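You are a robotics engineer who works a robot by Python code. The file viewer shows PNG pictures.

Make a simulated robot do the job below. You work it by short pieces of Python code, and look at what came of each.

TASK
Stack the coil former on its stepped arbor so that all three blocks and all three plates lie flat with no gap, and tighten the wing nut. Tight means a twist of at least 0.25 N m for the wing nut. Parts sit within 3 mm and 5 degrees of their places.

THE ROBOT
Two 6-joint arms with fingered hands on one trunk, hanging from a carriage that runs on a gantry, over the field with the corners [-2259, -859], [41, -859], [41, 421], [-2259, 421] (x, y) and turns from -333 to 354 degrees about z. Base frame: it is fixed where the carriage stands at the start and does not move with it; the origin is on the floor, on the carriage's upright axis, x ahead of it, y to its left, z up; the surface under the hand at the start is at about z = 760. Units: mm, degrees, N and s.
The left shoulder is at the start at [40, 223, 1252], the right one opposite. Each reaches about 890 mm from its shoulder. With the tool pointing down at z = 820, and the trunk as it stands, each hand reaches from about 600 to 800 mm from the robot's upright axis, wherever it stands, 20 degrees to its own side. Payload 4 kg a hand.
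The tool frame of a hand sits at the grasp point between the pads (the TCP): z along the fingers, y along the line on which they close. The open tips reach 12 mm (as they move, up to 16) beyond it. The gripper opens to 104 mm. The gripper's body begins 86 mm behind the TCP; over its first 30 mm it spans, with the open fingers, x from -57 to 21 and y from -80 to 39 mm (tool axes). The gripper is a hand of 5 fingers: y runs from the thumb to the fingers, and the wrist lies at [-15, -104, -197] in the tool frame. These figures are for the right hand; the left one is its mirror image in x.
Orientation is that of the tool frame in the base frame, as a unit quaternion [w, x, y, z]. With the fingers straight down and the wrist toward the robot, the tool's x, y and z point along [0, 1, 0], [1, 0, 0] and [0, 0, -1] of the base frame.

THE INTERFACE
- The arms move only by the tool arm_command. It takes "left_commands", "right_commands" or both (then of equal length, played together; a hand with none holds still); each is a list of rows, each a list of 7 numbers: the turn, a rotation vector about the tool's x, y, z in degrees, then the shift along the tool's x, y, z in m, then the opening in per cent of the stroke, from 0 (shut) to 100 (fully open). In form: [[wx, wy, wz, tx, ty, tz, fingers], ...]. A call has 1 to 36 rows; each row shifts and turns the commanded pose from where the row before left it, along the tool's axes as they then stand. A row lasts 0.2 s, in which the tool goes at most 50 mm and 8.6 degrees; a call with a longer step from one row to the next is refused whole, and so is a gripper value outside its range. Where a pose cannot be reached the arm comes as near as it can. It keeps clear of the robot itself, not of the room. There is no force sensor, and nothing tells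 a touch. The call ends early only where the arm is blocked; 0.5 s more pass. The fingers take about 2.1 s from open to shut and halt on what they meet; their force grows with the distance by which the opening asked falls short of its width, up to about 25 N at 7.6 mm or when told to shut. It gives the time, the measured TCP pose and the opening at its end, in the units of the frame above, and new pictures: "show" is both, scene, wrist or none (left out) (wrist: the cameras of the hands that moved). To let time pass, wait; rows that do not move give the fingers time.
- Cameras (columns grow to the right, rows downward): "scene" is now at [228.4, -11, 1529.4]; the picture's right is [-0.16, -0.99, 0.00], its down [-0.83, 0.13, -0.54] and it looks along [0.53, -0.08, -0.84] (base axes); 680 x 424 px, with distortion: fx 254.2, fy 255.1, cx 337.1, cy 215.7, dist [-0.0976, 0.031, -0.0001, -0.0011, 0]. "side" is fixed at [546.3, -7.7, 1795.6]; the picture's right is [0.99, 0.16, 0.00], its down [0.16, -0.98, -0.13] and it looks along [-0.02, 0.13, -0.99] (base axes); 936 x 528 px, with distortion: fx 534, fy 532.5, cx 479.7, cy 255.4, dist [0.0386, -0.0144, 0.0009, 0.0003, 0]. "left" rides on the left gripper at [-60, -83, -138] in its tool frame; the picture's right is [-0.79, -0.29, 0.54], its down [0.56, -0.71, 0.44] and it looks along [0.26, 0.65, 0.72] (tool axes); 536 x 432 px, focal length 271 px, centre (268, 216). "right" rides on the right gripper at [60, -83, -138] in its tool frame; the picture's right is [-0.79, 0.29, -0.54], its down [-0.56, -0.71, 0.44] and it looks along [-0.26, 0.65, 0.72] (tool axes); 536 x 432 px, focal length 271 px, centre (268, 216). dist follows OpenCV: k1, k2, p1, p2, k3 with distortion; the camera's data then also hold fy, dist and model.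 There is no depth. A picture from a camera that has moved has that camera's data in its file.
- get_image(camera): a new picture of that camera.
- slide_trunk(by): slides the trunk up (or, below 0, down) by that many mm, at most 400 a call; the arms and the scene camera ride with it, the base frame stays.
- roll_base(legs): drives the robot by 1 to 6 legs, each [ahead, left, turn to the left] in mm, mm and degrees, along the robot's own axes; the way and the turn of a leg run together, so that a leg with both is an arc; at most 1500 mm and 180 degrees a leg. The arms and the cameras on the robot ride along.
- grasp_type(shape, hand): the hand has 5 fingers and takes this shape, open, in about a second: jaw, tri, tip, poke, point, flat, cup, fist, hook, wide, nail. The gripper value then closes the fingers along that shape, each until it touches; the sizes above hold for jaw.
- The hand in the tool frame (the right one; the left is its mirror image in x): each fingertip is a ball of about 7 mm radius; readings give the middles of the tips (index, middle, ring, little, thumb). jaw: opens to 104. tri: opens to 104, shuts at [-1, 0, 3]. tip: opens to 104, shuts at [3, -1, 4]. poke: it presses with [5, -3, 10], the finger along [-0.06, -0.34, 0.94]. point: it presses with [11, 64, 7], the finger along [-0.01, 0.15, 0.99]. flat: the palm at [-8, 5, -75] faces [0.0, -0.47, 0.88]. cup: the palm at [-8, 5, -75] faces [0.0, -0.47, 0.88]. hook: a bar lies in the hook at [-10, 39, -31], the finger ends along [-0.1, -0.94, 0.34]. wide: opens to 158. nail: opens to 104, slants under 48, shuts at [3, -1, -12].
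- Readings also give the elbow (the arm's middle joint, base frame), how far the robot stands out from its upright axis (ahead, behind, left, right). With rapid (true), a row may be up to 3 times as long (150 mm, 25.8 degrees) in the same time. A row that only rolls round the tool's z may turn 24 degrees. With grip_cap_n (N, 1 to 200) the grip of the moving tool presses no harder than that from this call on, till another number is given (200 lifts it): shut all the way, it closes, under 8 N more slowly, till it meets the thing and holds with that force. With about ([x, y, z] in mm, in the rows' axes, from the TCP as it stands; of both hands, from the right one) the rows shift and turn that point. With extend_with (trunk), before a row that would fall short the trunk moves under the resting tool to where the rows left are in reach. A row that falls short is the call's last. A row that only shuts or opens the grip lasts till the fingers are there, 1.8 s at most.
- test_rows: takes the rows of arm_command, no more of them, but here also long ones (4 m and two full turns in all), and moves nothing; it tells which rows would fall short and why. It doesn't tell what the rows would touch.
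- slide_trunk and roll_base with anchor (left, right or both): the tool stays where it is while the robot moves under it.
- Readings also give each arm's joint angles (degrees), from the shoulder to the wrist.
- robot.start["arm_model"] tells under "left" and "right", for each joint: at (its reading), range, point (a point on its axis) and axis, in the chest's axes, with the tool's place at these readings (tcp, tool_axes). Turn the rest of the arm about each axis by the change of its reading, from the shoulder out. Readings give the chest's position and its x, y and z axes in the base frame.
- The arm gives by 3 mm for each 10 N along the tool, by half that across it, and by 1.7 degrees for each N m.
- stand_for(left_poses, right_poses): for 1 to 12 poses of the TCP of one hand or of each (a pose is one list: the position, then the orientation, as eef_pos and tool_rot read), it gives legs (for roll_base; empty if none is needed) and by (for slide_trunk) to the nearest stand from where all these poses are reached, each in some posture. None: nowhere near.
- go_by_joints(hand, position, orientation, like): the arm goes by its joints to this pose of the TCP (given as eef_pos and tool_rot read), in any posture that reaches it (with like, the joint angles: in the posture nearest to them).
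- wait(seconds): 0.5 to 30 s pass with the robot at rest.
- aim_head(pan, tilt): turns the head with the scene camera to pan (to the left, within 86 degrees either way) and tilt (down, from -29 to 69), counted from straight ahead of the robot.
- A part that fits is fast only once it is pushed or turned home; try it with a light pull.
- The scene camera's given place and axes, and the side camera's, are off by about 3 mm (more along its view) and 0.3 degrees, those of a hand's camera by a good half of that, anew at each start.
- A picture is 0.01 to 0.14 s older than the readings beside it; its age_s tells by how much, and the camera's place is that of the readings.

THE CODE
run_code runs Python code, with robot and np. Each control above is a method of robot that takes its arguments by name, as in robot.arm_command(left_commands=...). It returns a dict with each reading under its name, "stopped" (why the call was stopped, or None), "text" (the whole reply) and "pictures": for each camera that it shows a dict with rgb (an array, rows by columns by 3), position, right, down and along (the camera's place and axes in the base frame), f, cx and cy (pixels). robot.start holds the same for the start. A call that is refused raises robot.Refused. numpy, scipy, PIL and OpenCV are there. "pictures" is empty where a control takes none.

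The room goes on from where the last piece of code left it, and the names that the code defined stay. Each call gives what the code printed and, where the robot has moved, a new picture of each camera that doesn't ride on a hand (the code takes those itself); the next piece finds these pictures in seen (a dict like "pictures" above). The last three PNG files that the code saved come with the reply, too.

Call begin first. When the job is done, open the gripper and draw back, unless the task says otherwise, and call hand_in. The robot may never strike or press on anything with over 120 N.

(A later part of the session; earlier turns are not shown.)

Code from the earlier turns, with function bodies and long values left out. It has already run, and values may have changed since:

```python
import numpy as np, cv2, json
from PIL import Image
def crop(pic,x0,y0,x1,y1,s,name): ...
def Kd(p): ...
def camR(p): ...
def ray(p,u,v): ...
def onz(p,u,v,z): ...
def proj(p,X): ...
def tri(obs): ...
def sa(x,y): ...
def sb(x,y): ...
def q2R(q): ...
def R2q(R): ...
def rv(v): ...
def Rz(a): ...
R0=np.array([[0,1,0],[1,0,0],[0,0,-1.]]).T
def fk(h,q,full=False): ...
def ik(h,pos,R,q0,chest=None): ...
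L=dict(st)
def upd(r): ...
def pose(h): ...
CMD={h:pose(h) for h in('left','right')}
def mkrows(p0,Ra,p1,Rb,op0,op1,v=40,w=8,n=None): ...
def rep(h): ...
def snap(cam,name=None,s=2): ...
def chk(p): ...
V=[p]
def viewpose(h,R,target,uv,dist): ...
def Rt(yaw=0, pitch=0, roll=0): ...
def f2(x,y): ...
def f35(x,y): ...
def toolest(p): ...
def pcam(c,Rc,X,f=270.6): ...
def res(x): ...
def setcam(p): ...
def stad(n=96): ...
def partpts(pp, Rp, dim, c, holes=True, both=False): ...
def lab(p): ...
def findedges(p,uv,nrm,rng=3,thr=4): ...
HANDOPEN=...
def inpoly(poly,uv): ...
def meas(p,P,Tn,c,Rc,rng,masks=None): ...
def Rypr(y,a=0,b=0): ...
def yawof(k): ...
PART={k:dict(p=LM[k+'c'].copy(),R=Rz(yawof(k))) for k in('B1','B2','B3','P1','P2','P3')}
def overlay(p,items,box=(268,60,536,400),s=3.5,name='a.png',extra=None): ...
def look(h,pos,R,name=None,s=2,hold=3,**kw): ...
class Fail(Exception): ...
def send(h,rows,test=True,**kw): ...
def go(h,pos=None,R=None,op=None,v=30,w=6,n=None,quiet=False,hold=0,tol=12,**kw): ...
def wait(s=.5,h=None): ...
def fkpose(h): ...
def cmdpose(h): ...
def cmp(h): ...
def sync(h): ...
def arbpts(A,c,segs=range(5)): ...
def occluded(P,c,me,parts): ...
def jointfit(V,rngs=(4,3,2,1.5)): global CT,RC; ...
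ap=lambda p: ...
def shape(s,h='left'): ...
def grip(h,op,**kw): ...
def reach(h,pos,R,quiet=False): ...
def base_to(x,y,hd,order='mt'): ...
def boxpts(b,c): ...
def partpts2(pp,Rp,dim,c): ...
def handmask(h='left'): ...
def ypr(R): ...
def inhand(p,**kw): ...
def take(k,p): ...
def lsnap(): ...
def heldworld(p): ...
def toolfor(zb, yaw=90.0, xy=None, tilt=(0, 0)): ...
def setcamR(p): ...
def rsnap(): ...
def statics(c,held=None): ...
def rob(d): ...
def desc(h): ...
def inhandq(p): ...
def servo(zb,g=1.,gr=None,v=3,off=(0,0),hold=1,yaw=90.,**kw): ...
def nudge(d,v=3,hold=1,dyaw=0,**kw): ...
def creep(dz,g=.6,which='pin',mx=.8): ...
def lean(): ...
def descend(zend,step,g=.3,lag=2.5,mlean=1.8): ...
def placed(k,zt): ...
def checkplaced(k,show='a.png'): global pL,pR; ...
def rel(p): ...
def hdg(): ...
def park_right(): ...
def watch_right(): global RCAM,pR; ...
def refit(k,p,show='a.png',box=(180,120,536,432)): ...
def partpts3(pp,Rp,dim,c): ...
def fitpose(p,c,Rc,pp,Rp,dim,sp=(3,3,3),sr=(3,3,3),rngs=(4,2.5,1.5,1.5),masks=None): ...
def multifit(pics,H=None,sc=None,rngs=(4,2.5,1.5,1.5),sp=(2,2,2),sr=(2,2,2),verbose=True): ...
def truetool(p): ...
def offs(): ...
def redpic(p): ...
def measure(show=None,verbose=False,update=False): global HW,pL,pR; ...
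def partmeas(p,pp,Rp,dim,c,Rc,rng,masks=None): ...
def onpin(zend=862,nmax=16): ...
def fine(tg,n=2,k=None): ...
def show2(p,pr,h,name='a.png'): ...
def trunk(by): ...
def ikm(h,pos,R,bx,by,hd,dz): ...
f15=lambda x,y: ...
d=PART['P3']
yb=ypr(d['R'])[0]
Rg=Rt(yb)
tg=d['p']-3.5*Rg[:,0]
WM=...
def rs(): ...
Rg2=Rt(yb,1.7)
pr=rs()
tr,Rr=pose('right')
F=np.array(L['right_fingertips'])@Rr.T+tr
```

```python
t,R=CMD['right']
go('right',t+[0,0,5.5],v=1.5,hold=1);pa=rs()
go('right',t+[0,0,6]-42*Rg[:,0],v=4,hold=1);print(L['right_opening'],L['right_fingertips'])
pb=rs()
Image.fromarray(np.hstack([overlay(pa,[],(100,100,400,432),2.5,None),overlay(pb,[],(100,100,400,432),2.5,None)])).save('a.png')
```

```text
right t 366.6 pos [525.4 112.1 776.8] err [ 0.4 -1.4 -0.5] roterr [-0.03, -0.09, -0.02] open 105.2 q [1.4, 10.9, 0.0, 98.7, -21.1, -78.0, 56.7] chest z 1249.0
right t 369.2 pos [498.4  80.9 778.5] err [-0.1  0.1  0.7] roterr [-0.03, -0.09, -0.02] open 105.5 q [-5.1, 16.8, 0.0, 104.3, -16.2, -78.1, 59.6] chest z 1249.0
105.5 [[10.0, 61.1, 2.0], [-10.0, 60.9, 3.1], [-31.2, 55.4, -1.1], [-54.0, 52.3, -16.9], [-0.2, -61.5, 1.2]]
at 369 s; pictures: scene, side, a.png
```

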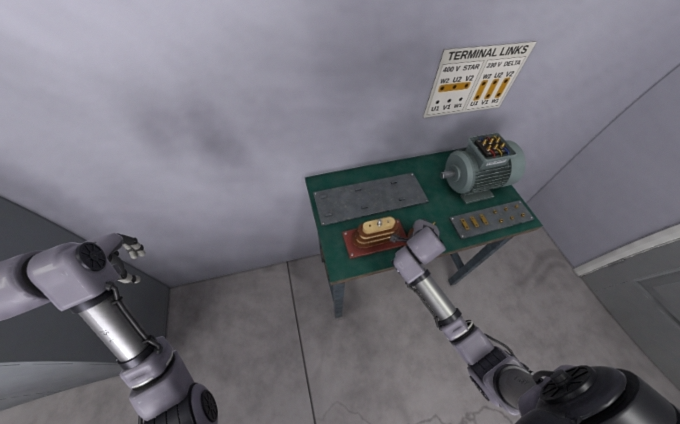

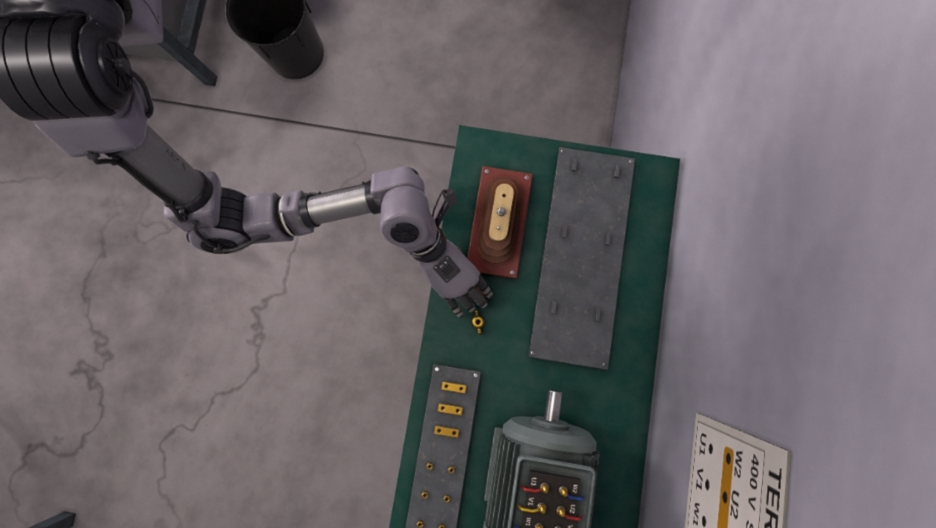

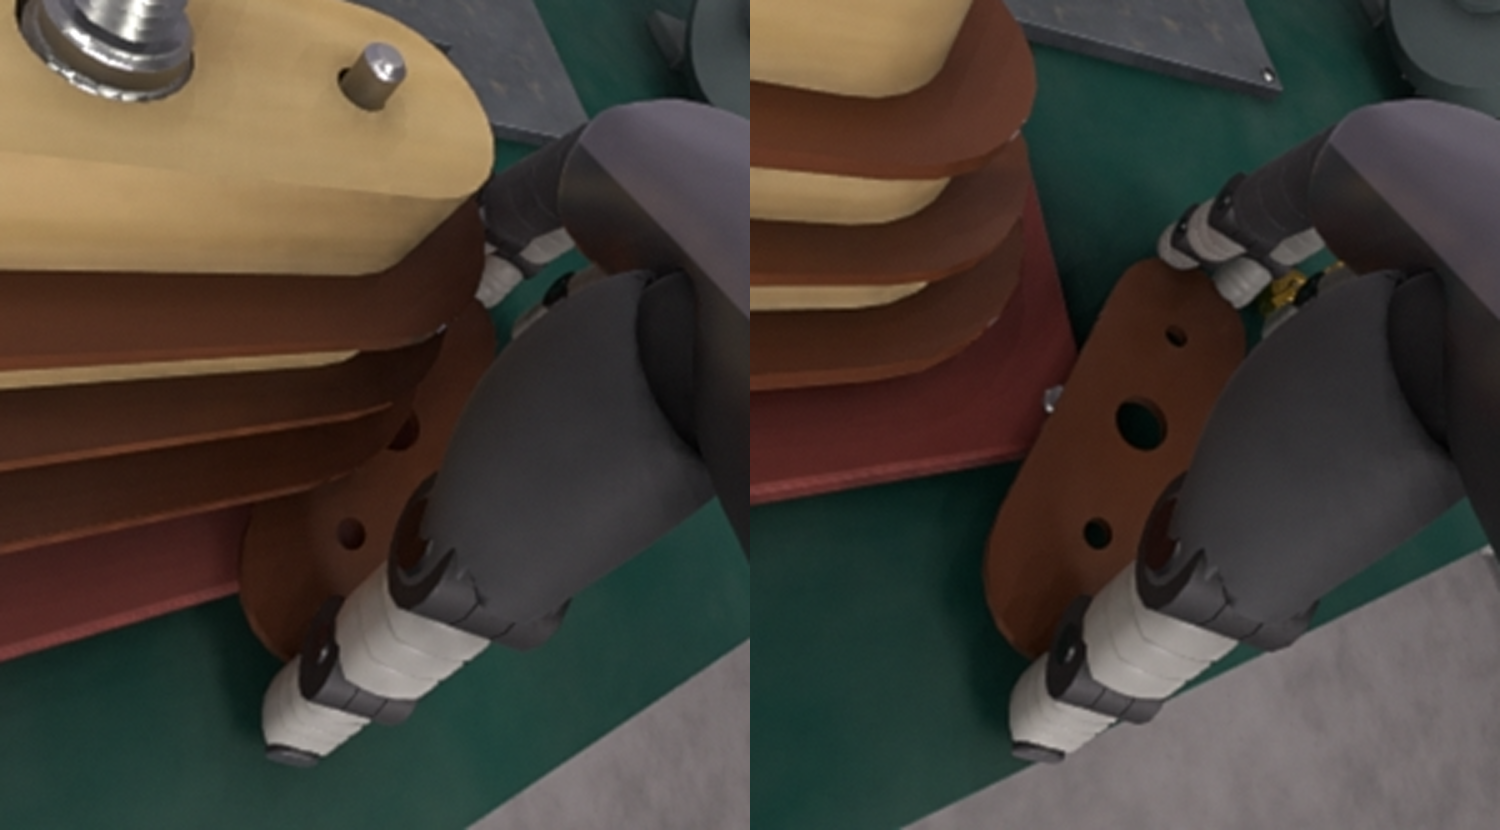

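```python
def onz2(p,u,v,z):
    d=p['Rc']@np.array([(u-268)/270.6,(v-216)/270.6,1]);return p['c']+d*(z-p['c'][2])/d[2]
r1=onz2(V[3],*f2(803,419),776);r2=onz2(V[3],*f2(667,375),776);print(r1,r2)
t,R=CMD['right']
go('right',[*t[:2],830],v=8,quiet=True)
go('right',[600,30,835],Rt(-20,1.7),v=15,w=3,quiet=True)
rc=(r1+r2)/2
go('right',[rc[0]-1,rc[1]-3,815],Rt(0,1.7),v=15,w=3,hold=1)
pr=rs();hp3=PART.pop('P3')
tr,Rr=pose('right')
H=dict(p=tr+Rr@[3,1,1],R=Rz(0),dim=hp3['dim'])
h=multifit([pr],H,rngs=(6,4,2.5,1.5),verbose=False);print(h['p'],ypr(h['R']))
overlay(pr,[h],(100,100,400,432),3,'a.png',extra=[r1,r2]);print(L['right_opening'])
```

```text
[677.8  46.3 776. ] [761.4  46.  776. ]
right t 375.5 pos [719.6  41.7 814.5] err [ 1.  -1.4 -0.5] roterr [0.24, -0.33, 0.0] open 100.8 q [33.4, 26.8, 0.0, 58.2, 20.9, -55.4, 2.4] chest z 1249.0
[721.4  44.2 813.3] [-0.3  0.4  0.2]
100.8
at 375 s; pictures: scene, side, a.png
```

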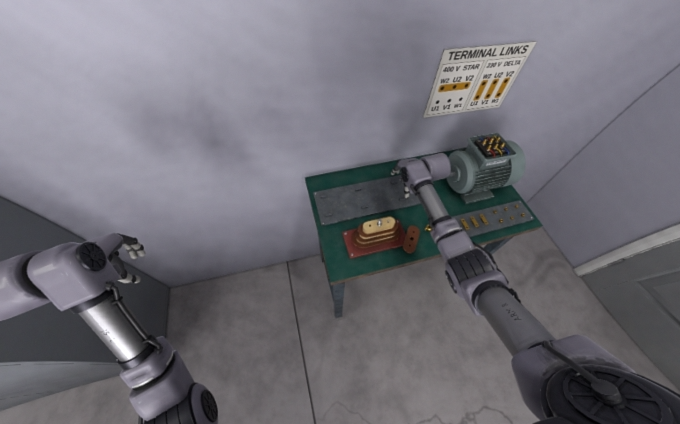

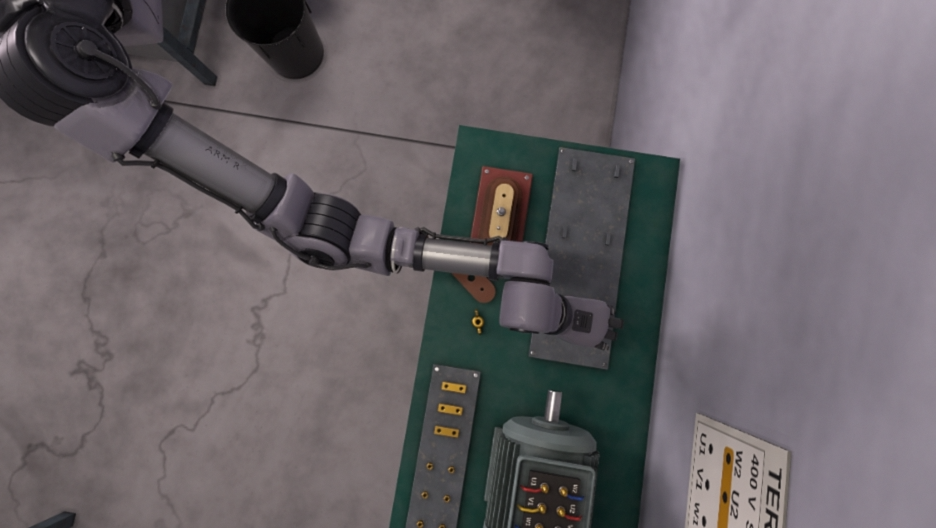

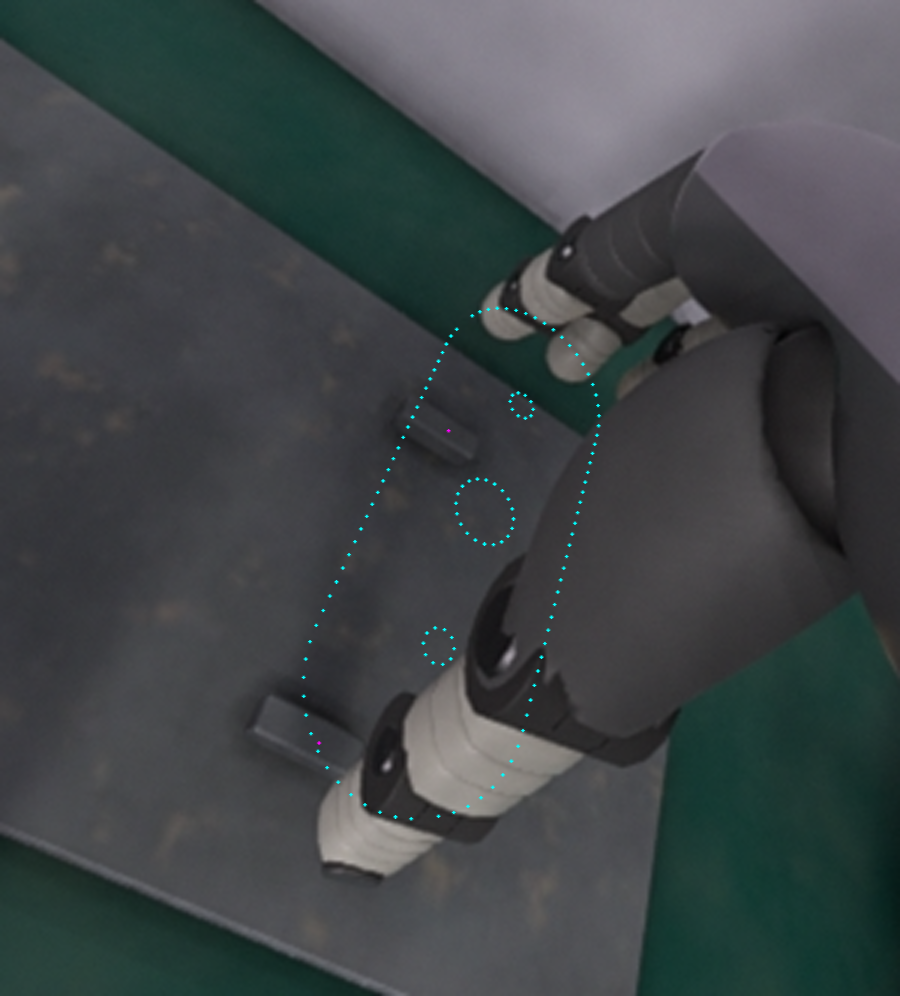

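```python
go('right',[700,40,900],Rt(0,0),v=20,quiet=True)
shape('tri','right')
WM=[np.array([(536-x,y) for x,y in HANDOPEN])]
go('right',[540,0,900],Rt(-10,0),hold=2);pa=rs()
go('right',[520,-10,850],Rt(0,15),hold=2);pb=rs()
for p in(pa,pb): multifit([p],None,rngs=(5,3,2,1.5))
Image.fromarray(np.hstack([overlay(pa,[],(0,130,300,432),2.6,None),overlay(pb,[],(0,130,300,432),2.6,None)])).save('a.png')
crop(snap('side'),430,230,530,345,8,'b.png')
```

```text
right t 380.4 pos [539.2   1.3 901.6] err [-0.8  1.3  1.6] roterr [0.15, -0.18, 0.18] open 97.8 q [-21.8, 72.9, 0.0, 114.5, 32.1, -55.8, 63.5] chest z 1249.0
Traceback (most recent call last):
  File "code68", line 6, in <module>
    go('right',[520,-10,850],Rt(0,15),hold=2);pb=rs()
    ~~^^^^^^^^^^^^^^^^^^^^^^^^^^^^^^^^^^^^^^^
  File "code12", line 22, in go
    r=send(h,rows,**kw)
  File "code12", line 6, in send
    if 'every row is in reach' not in t['text']: raise Fail(t['text'])
                                                 ^^^^^^^^^^^^^^^^^^^^^
Fail: right hand would fall short: row 1, 2, 3, 4 (row 1: the arm can't take that pose from this posture; short by 7.0 mm and 2.0 degrees; another posture of the arm reaches the last pose; with extend_with the robot looks for a place from which the rows are in reach)
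right fingertips at the last pose, as now bent (base frame): [[573.0, 2.0, 860.0], [578.0, -19.0, 861.0], [499.0, -35.0, 901.0], [494.0, -51.0, 907.0], [463.0, -9.0, 832.0]]
at 381 s; pictures: scene, side
```

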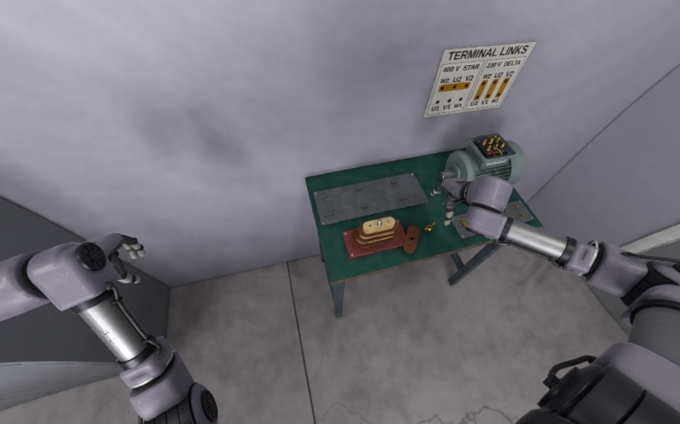

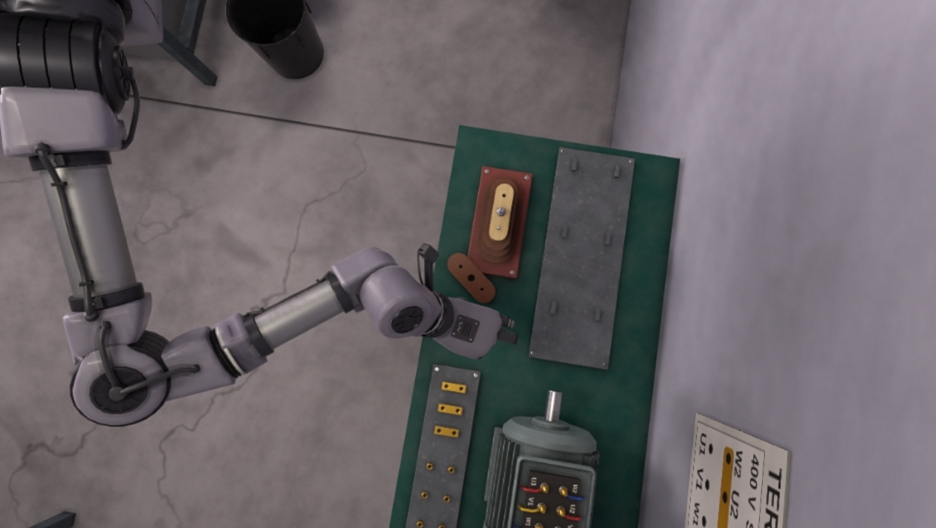

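```python
multifit([pa],None,rngs=(5,3,2,1.5))
print(onz(seen['side'],471.5,278,770),onz(seen['side'],462,266,770),onz(seen['side'],481,290,770))
overlay(pa,[],(0,160,260,432),4,'a.png')
crop(seen['side'],430,230,530,345,8,'b.png')
```

```text
cams [[0.7, 0.35, 1.06, -0.2, 0.01, -0.29]] n [(94, 0)] rms 0.76
[516.4  78.6 770. ] [494.5  98.7 770. ] [538.1  58.7 770. ]
at 381 s; pictures: a.png, b.png
```

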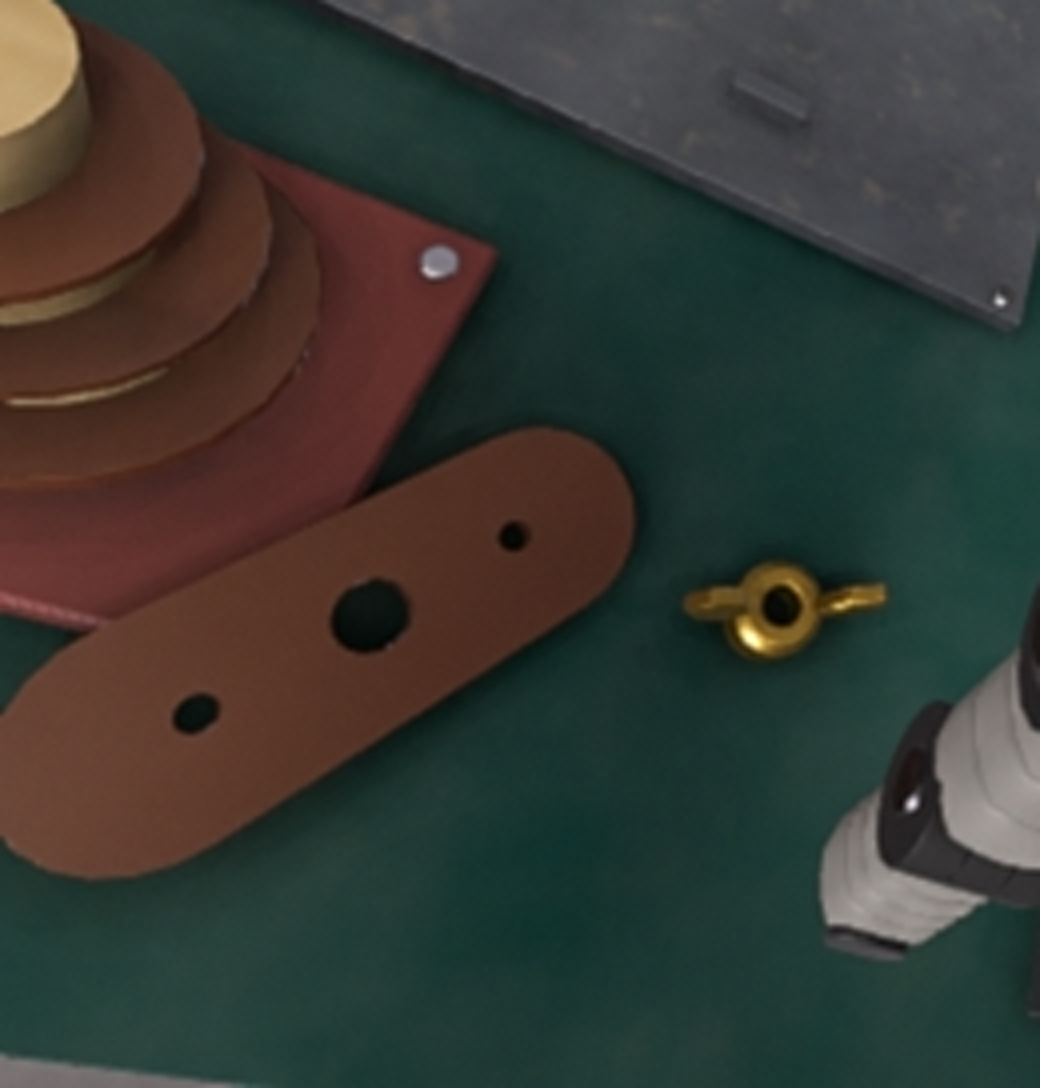

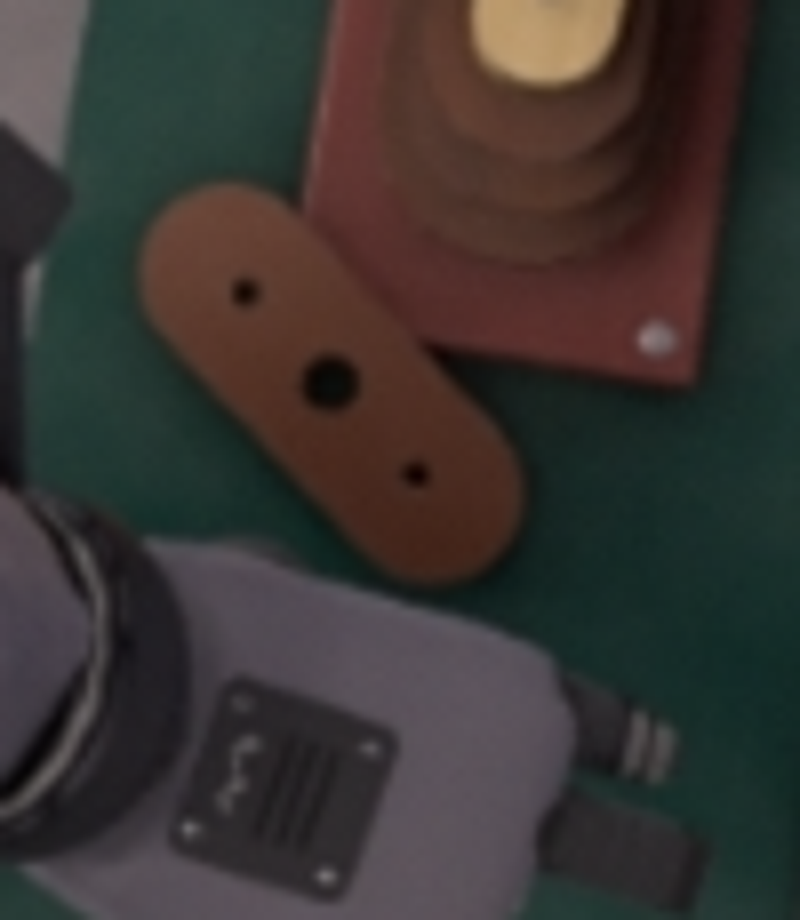

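```python
go('right',[570,60,920],Rt(-25,0),hold=2);pb=rs();multifit([pb],None,rngs=(5,3,2,1.5))
f4=lambda x,y:((x+.5)/4-.5,160+(y+.5)/4-.5)
best=None
for roll in(10,18,26,32):
    H=dict(p=np.array([515.5,79.5,760+22*np.sin(np.radians(roll))+4]),R=Rz(-42.5)@rv([roll,0,0]),dim=hp3['dim'])
    h=multifit([pa,pb],H,rngs=(7,5,3,2,1.5,1.5),sp=(4,4,4),sr=(8,8,4),verbose=False)
    sc_=0
    for p in(pa,pb):
        P,e,n,ok=partmeas(p,h['p'],h['R'],h['dim'],p['c'],p['Rc'],1.5);dd=((pcam(p['c'],p['Rc'],P[ok])-e[ok])*n[ok]).sum(1);sc_+=(abs(dd)<.5).sum()
    print(roll,h['p'],ypr(h['R']),sc_)
    if best is None or sc_>best[0]: best=(sc_,h)
h=best[1];PART['P3']=h
Image.fromarray(np.hstack([overlay(pa,[h],(0,200,260,432),3.4,None),overlay(pb,[h],(30,200,290,432),3.4,None)])).save('a.png')
```

```text
right t 385.1 pos [571.4  60.  920.6] err [1.4 0.  0.6] roterr [0.12, -0.19, 0.09] open 97.8 q [9.6, 33.9, 0.0, 110.7, 9.1, -91.7, 45.9] chest z 1249.0
  cams [[-3.01, 0.13, 0.88, -0.23, -0.16, -0.35]] n [(152, 0)] rms 0.79
10 [514.3  77.6 772.7] [-37.9   6.    8.6] 272
18 [514.3  77.6 772.8] [-37.9   6.    8.7] 273
26 [514.3  77.6 772.8] [-37.8   6.    8.7] 273
32 [514.3  77.6 772.8] [-37.8   6.    8.8] 273
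at 386 s; pictures: scene, side, a.png
```

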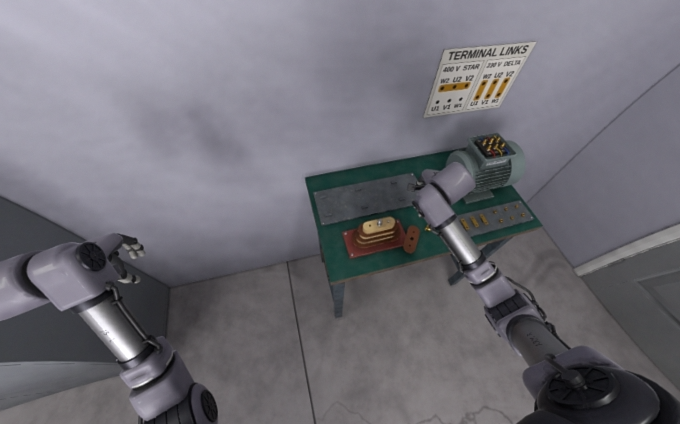

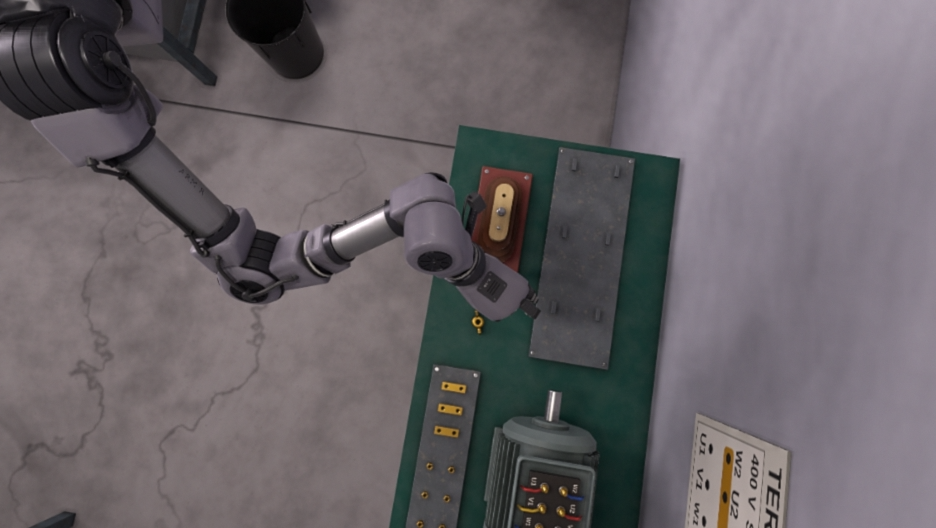

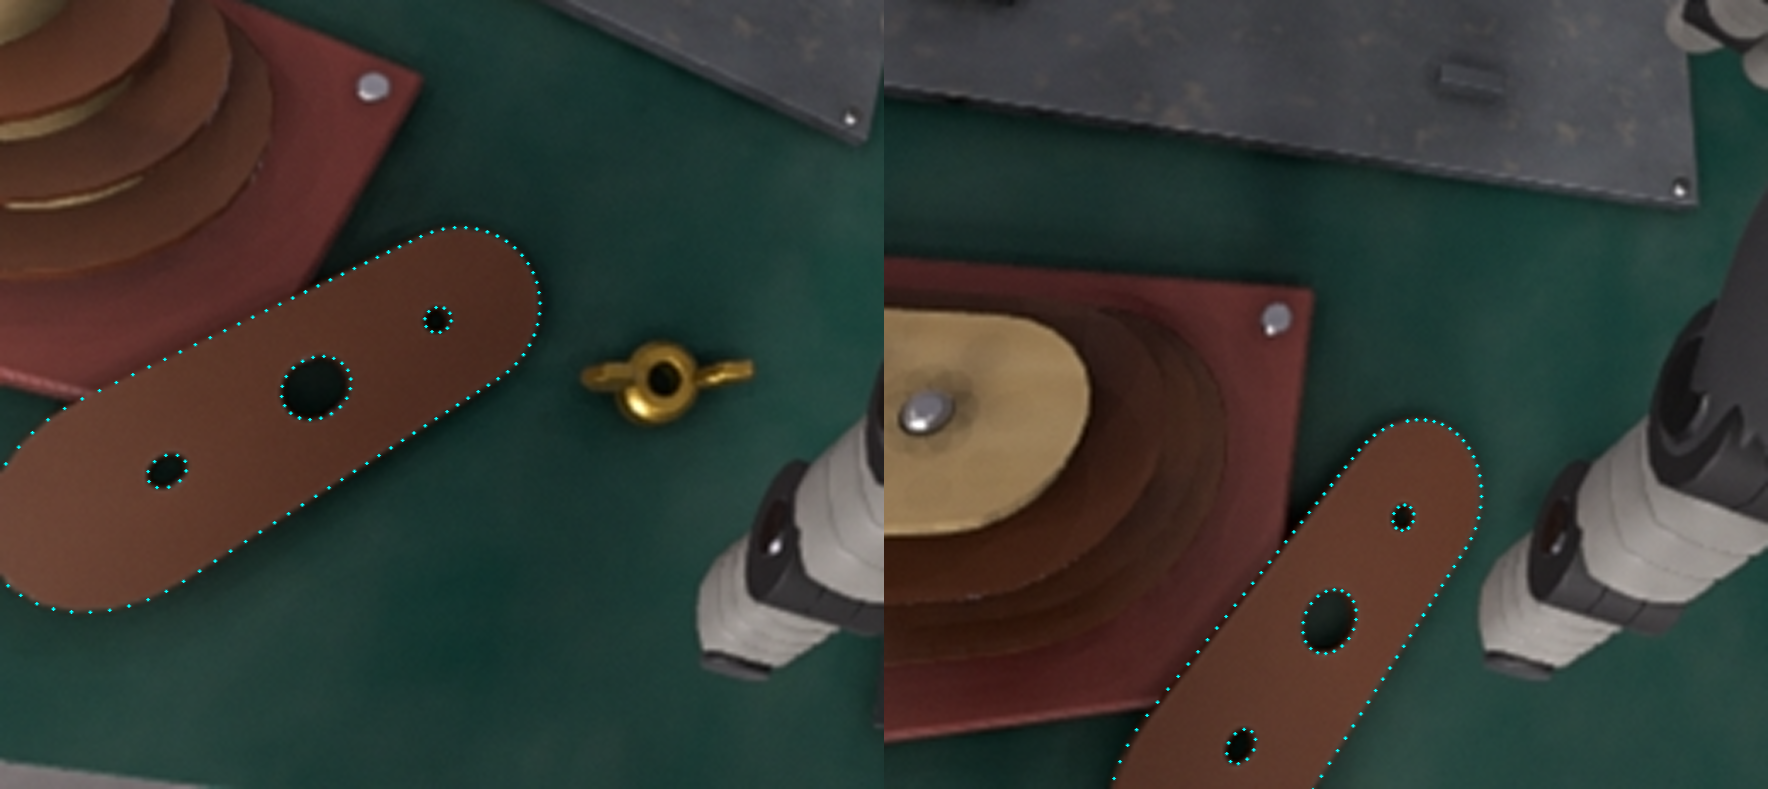

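```python
go('right',[600,200,1040],Rt(15,10),quiet=True)
park_right();shape('fist','right')
h=PART['P3'];ea,eb,en=h['R'].T
Rg=np.c_[ea,-eb,-en];print(np.linalg.det(Rg),ypr(Rg@R0.T))
tg=h['p']-34*ea+1.6*en;print(tg)
poses=[(tg,Rg),(tg+[0,0,110],Rg),([686,46,782],Rt(-90)),([724,46,782],Rt(-90)),([724,46,900],Rt(-90))]
out=[]
for bx in(35,-30,-100):
 for by in(100,180,260,340):
  for hd in(-30,-45,-60):
    ms=[ikm('left',p,R,bx,by,hd,0)[1] for p,R in poses]
    out.append((round(float(min(ms)),1),bx,by,hd,np.round(ms,0).tolist()))
out.sort(key=lambda a:-a[0])
for o in out[:8]: print(o)
```

```text
1.0000000000000002 [-128.8    8.6   -6.1]
[487.6  98.  777.9]
(19.2, -30, 260, -60, [22.0, 19.0, 41.0, 24.0, 35.0])
(17.4, 35, 260, -60, [20.0, 17.0, 49.0, 48.0, 39.0])
(15.7, -30, 100, -45, [16.0, 16.0, 39.0, 22.0, 27.0])
(13.1, 35, 100, -45, [17.0, 13.0, 41.0, 40.0, 31.0])
(0.6, 35, 340, -60, [13.0, 1.0, 45.0, 36.0, 33.0])
(-4.6, -30, 180, -45, [8.0, -5.0, 32.0, 4.0, 28.0])
(-5.2, -30, 180, -60, [34.0, -5.0, 50.0, 36.0, 44.0])
(-6.1, -30, 340, -60, [15.0, 4.0, 24.0, -6.0, 29.0])
at 397 s; pictures: scene, side
```

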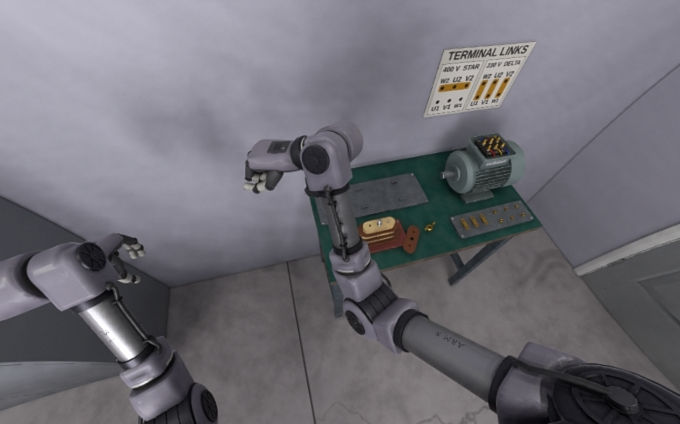

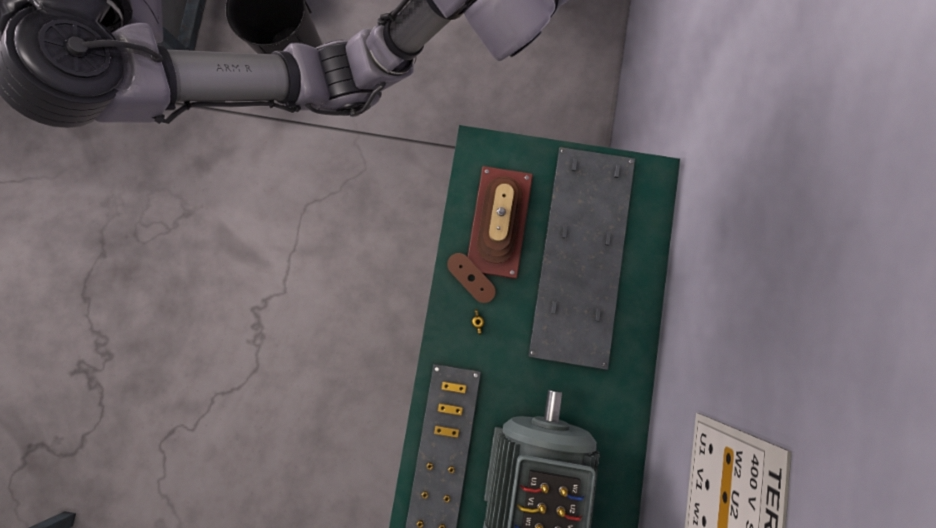

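```python
q,m=ikm('left',tg,Rg,-15,260,-60,0);pos,R,P=fk('left',q,True);print(q);print(np.array(P)@Rz(-60).T+[-15,260,1251])
base_to(-15,260,-60)
upd(robot.aim_head(pan=35,tilt=57))
grip('left',49)
go('left',[520,60,960],Rt(-115))
go('left',tg+80*en,Rg,v=15,hold=2)
p=lsnap();refit('P3',p,'a.png',(150,100,536,432))
```

```text
[  1.6  32.8   0.  104.9  61.1 -93.3 -53.9]
[[ 137.   301.6 1251. ]
 [ 198.1  336.9 1251. ]
 [ 247.7  362.7 1164.3]
 [ 378.6  396.8  962.6]
 [ 432.1  308.3  962.2]
 [ 561.9  133.3  985.5]
 [ 541.9  115.8  937.3]]
base [-12.8, 258.1, -57.4] [-13.1, 257.1, 1251.2] L [ 539.3 -122.1 1018.9] [ 539.8 -121.  1018.5] R [ 269.7 -297.2 1098.5]
left 49 opening 49.6 [[-7.5, 31.4, 4.2], [10.7, 31.8, 3.8], [25.8, -6.2, -56.1], [42.3, -10.5, -62.8], [-0.8, -32.9, 3.2]] t 404.3
left t 406.3 pos [519.6  59.7 960.1] err [-0.4 -0.3  0.1] roterr [0.09, -0.14, -0.07] open 50.2 q [11.6, 49.6, 0.0, 119.5, 77.4, -86.9, -27.7] chest z 1251.2
left t 408.5 pos [487.1  83.4 857.2] err [ 0.3 -0.   0.7] roterr [-0.05, 0.02, 0.1] open 50.2 q [9.9, 31.5, 0.0, 111.7, 63.5, -104.9, -45.8] chest z 1251.2
P3 [514.3  77.5 772.1] [-37.9   5.7   9.2] moved [-0.1 -0.1 -0.6]
at 409 s; pictures: scene, side, a.png
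```

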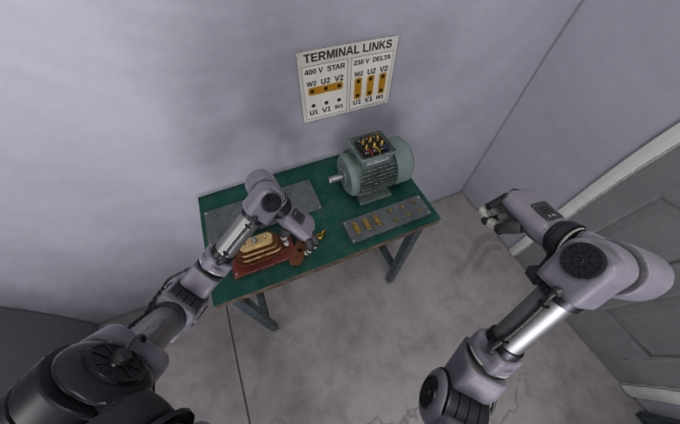

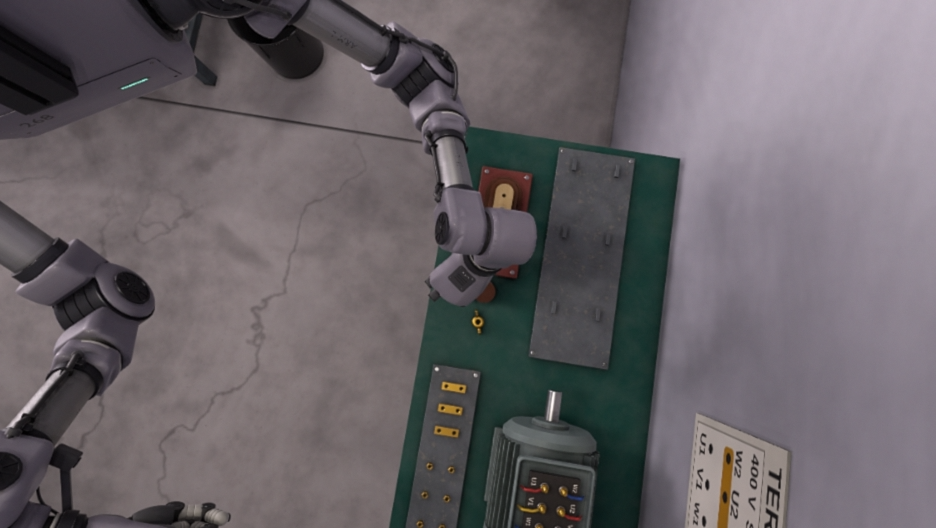

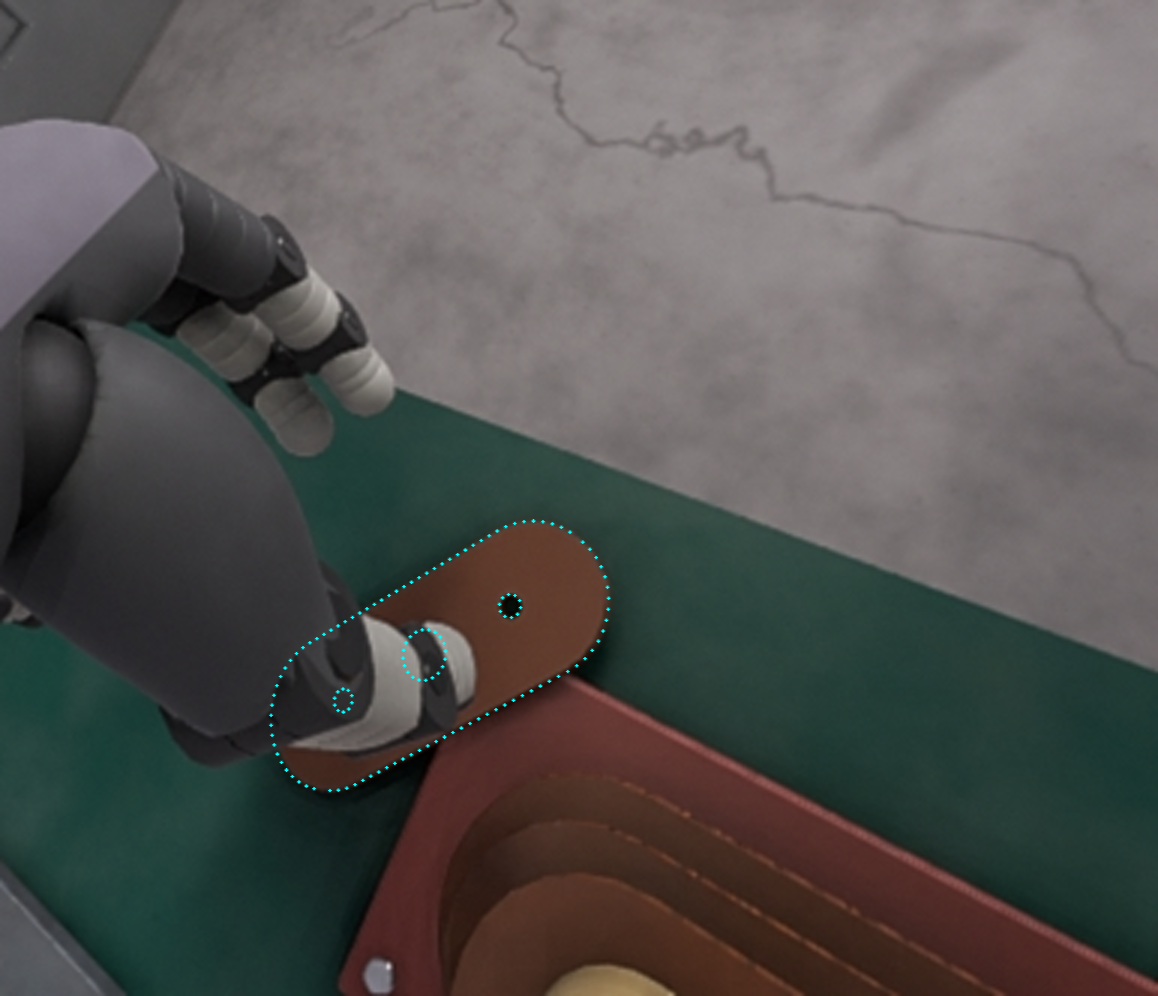

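```python
h=PART['P3'];ea,eb,en=h['R'].T;Rg=np.c_[ea,-eb,-en]
tg=h['p']+[0,0,.3]-35*ea+1.4*en-.8*eb;print(tg)
go('left',tg+22*en,Rg,v=8,hold=1,quiet=True);fine(tg+22*en)
t,R=CMD['left'];go('left',t-22*en,v=2.5,hold=1);p0=fine(tg,1)
p0=lsnap();multifit([p0],None,verbose=False);print(truetool(p0)[0]-tg,L['left_fingertips'])
overlay(p0,[PART['P3']],(200,150,440,390),4,'a.png')
```

```text
[486.3  98.  777.1]
  tool [485.8  95.4 798.5] err [ 0.  -1.5  0.3]
  tool [485.7  95.2 798.6] err [ 0.1 -1.3  0.2]
left t 413.5 pos [486.4  95.6 778.4] err [ 0.  -0.1  0.9] roterr [-0.01, -0.06, 0.15] open 50.2 q [5.1, 27.1, 0.0, 103.8, 55.9, -98.1, -56.1] chest z 1251.2
  tool [486.4  97.9 778.7] err [-0.1  0.1 -1.5]
[-0.2  0.   1.1] [[-7.5, 31.4, 4.2], [10.7, 31.8, 3.8], [25.8, -6.2, -56.1], [42.3, -10.5, -62.8], [-0.8, -32.9, 3.2]]
at 414 s; pictures: scene, side, a.png
```

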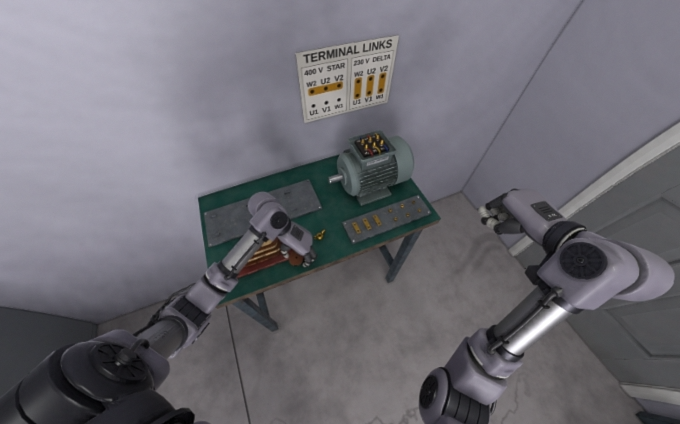

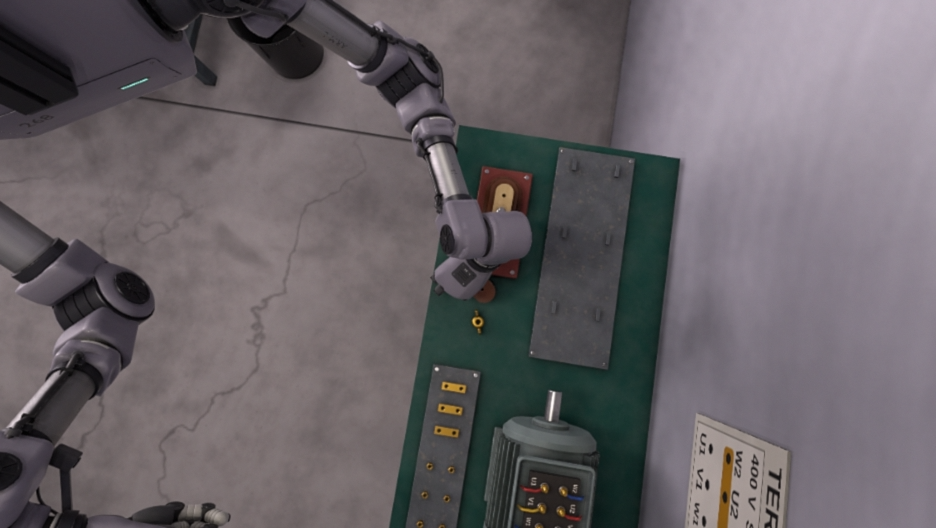

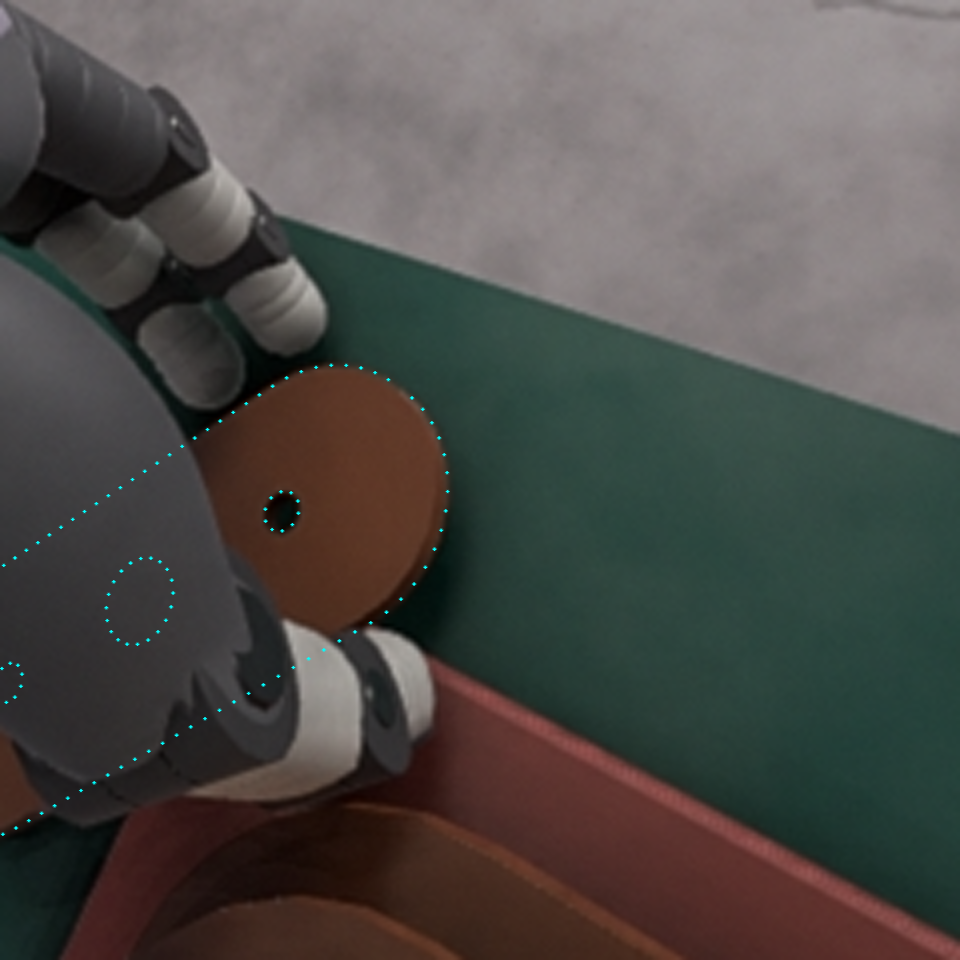

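```python
nudge(1.5*ea,v=1)
grip('left',0,grip_cap_n=12);wait(.7,'left')
p1=lsnap();multifit([p1],None,verbose=False);p1['t'],p1['R']=truetool(p1);take('P3',p1);inhand(p1,sr=(2,2,2));h1=heldworld(p1)
nudge(9*en,v=2);wait(1)
p2=lsnap();inhand(p2,sr=(3,3,2));print(L['left_opening'],L['left_fingertips'])
Image.fromarray(np.hstack([overlay(p1,[h1],(140,170,380,400),3.3,None),overlay(p2,[heldworld(p2)],(140,170,380,400),3.3,None)])).save('a.png')
```

```text
left 0 opening 37.2 [[-8.4, 25.2, 3.4], [9.7, 25.6, 3.4], [26.3, -6.6, -62.6], [42.4, -9.8, -66.8], [0.1, -27.0, 3.1]] t 417.0
left t 417.7 pos [487.6  95.6 776. ] err [ 0.1  0.7 -0.2] roterr [-0.01, -0.06, 0.15] open 36.8 q [5.6, 26.8, 0.0, 103.0, 55.5, -98.1, -56.6] chest z 1251.2
  in hand [33.09, -0.24, 1.68] ypr(level tool) [90.57, 0.61, -0.25] {'n': 67, 'rms': 0.64, 'sd': [0.19, 0.23, 0.45, 0.57, 0.31, 0.3]}
  in hand [32.96, -0.27, 1.9] ypr(level tool) [90.83, 1.19, 0.77] {'n': 70, 'rms': 0.55, 'sd': [0.19, 0.24, 0.44, 0.51, 0.3, 0.27]}
37.2 [[-7.8, 25.4, 4.6], [10.5, 26.6, 3.7], [27.4, -4.6, -64.4], [42.7, -6.6, -70.4], [0.1, -27.0, 3.1]]
at 420 s; pictures: scene, side, a.png
```

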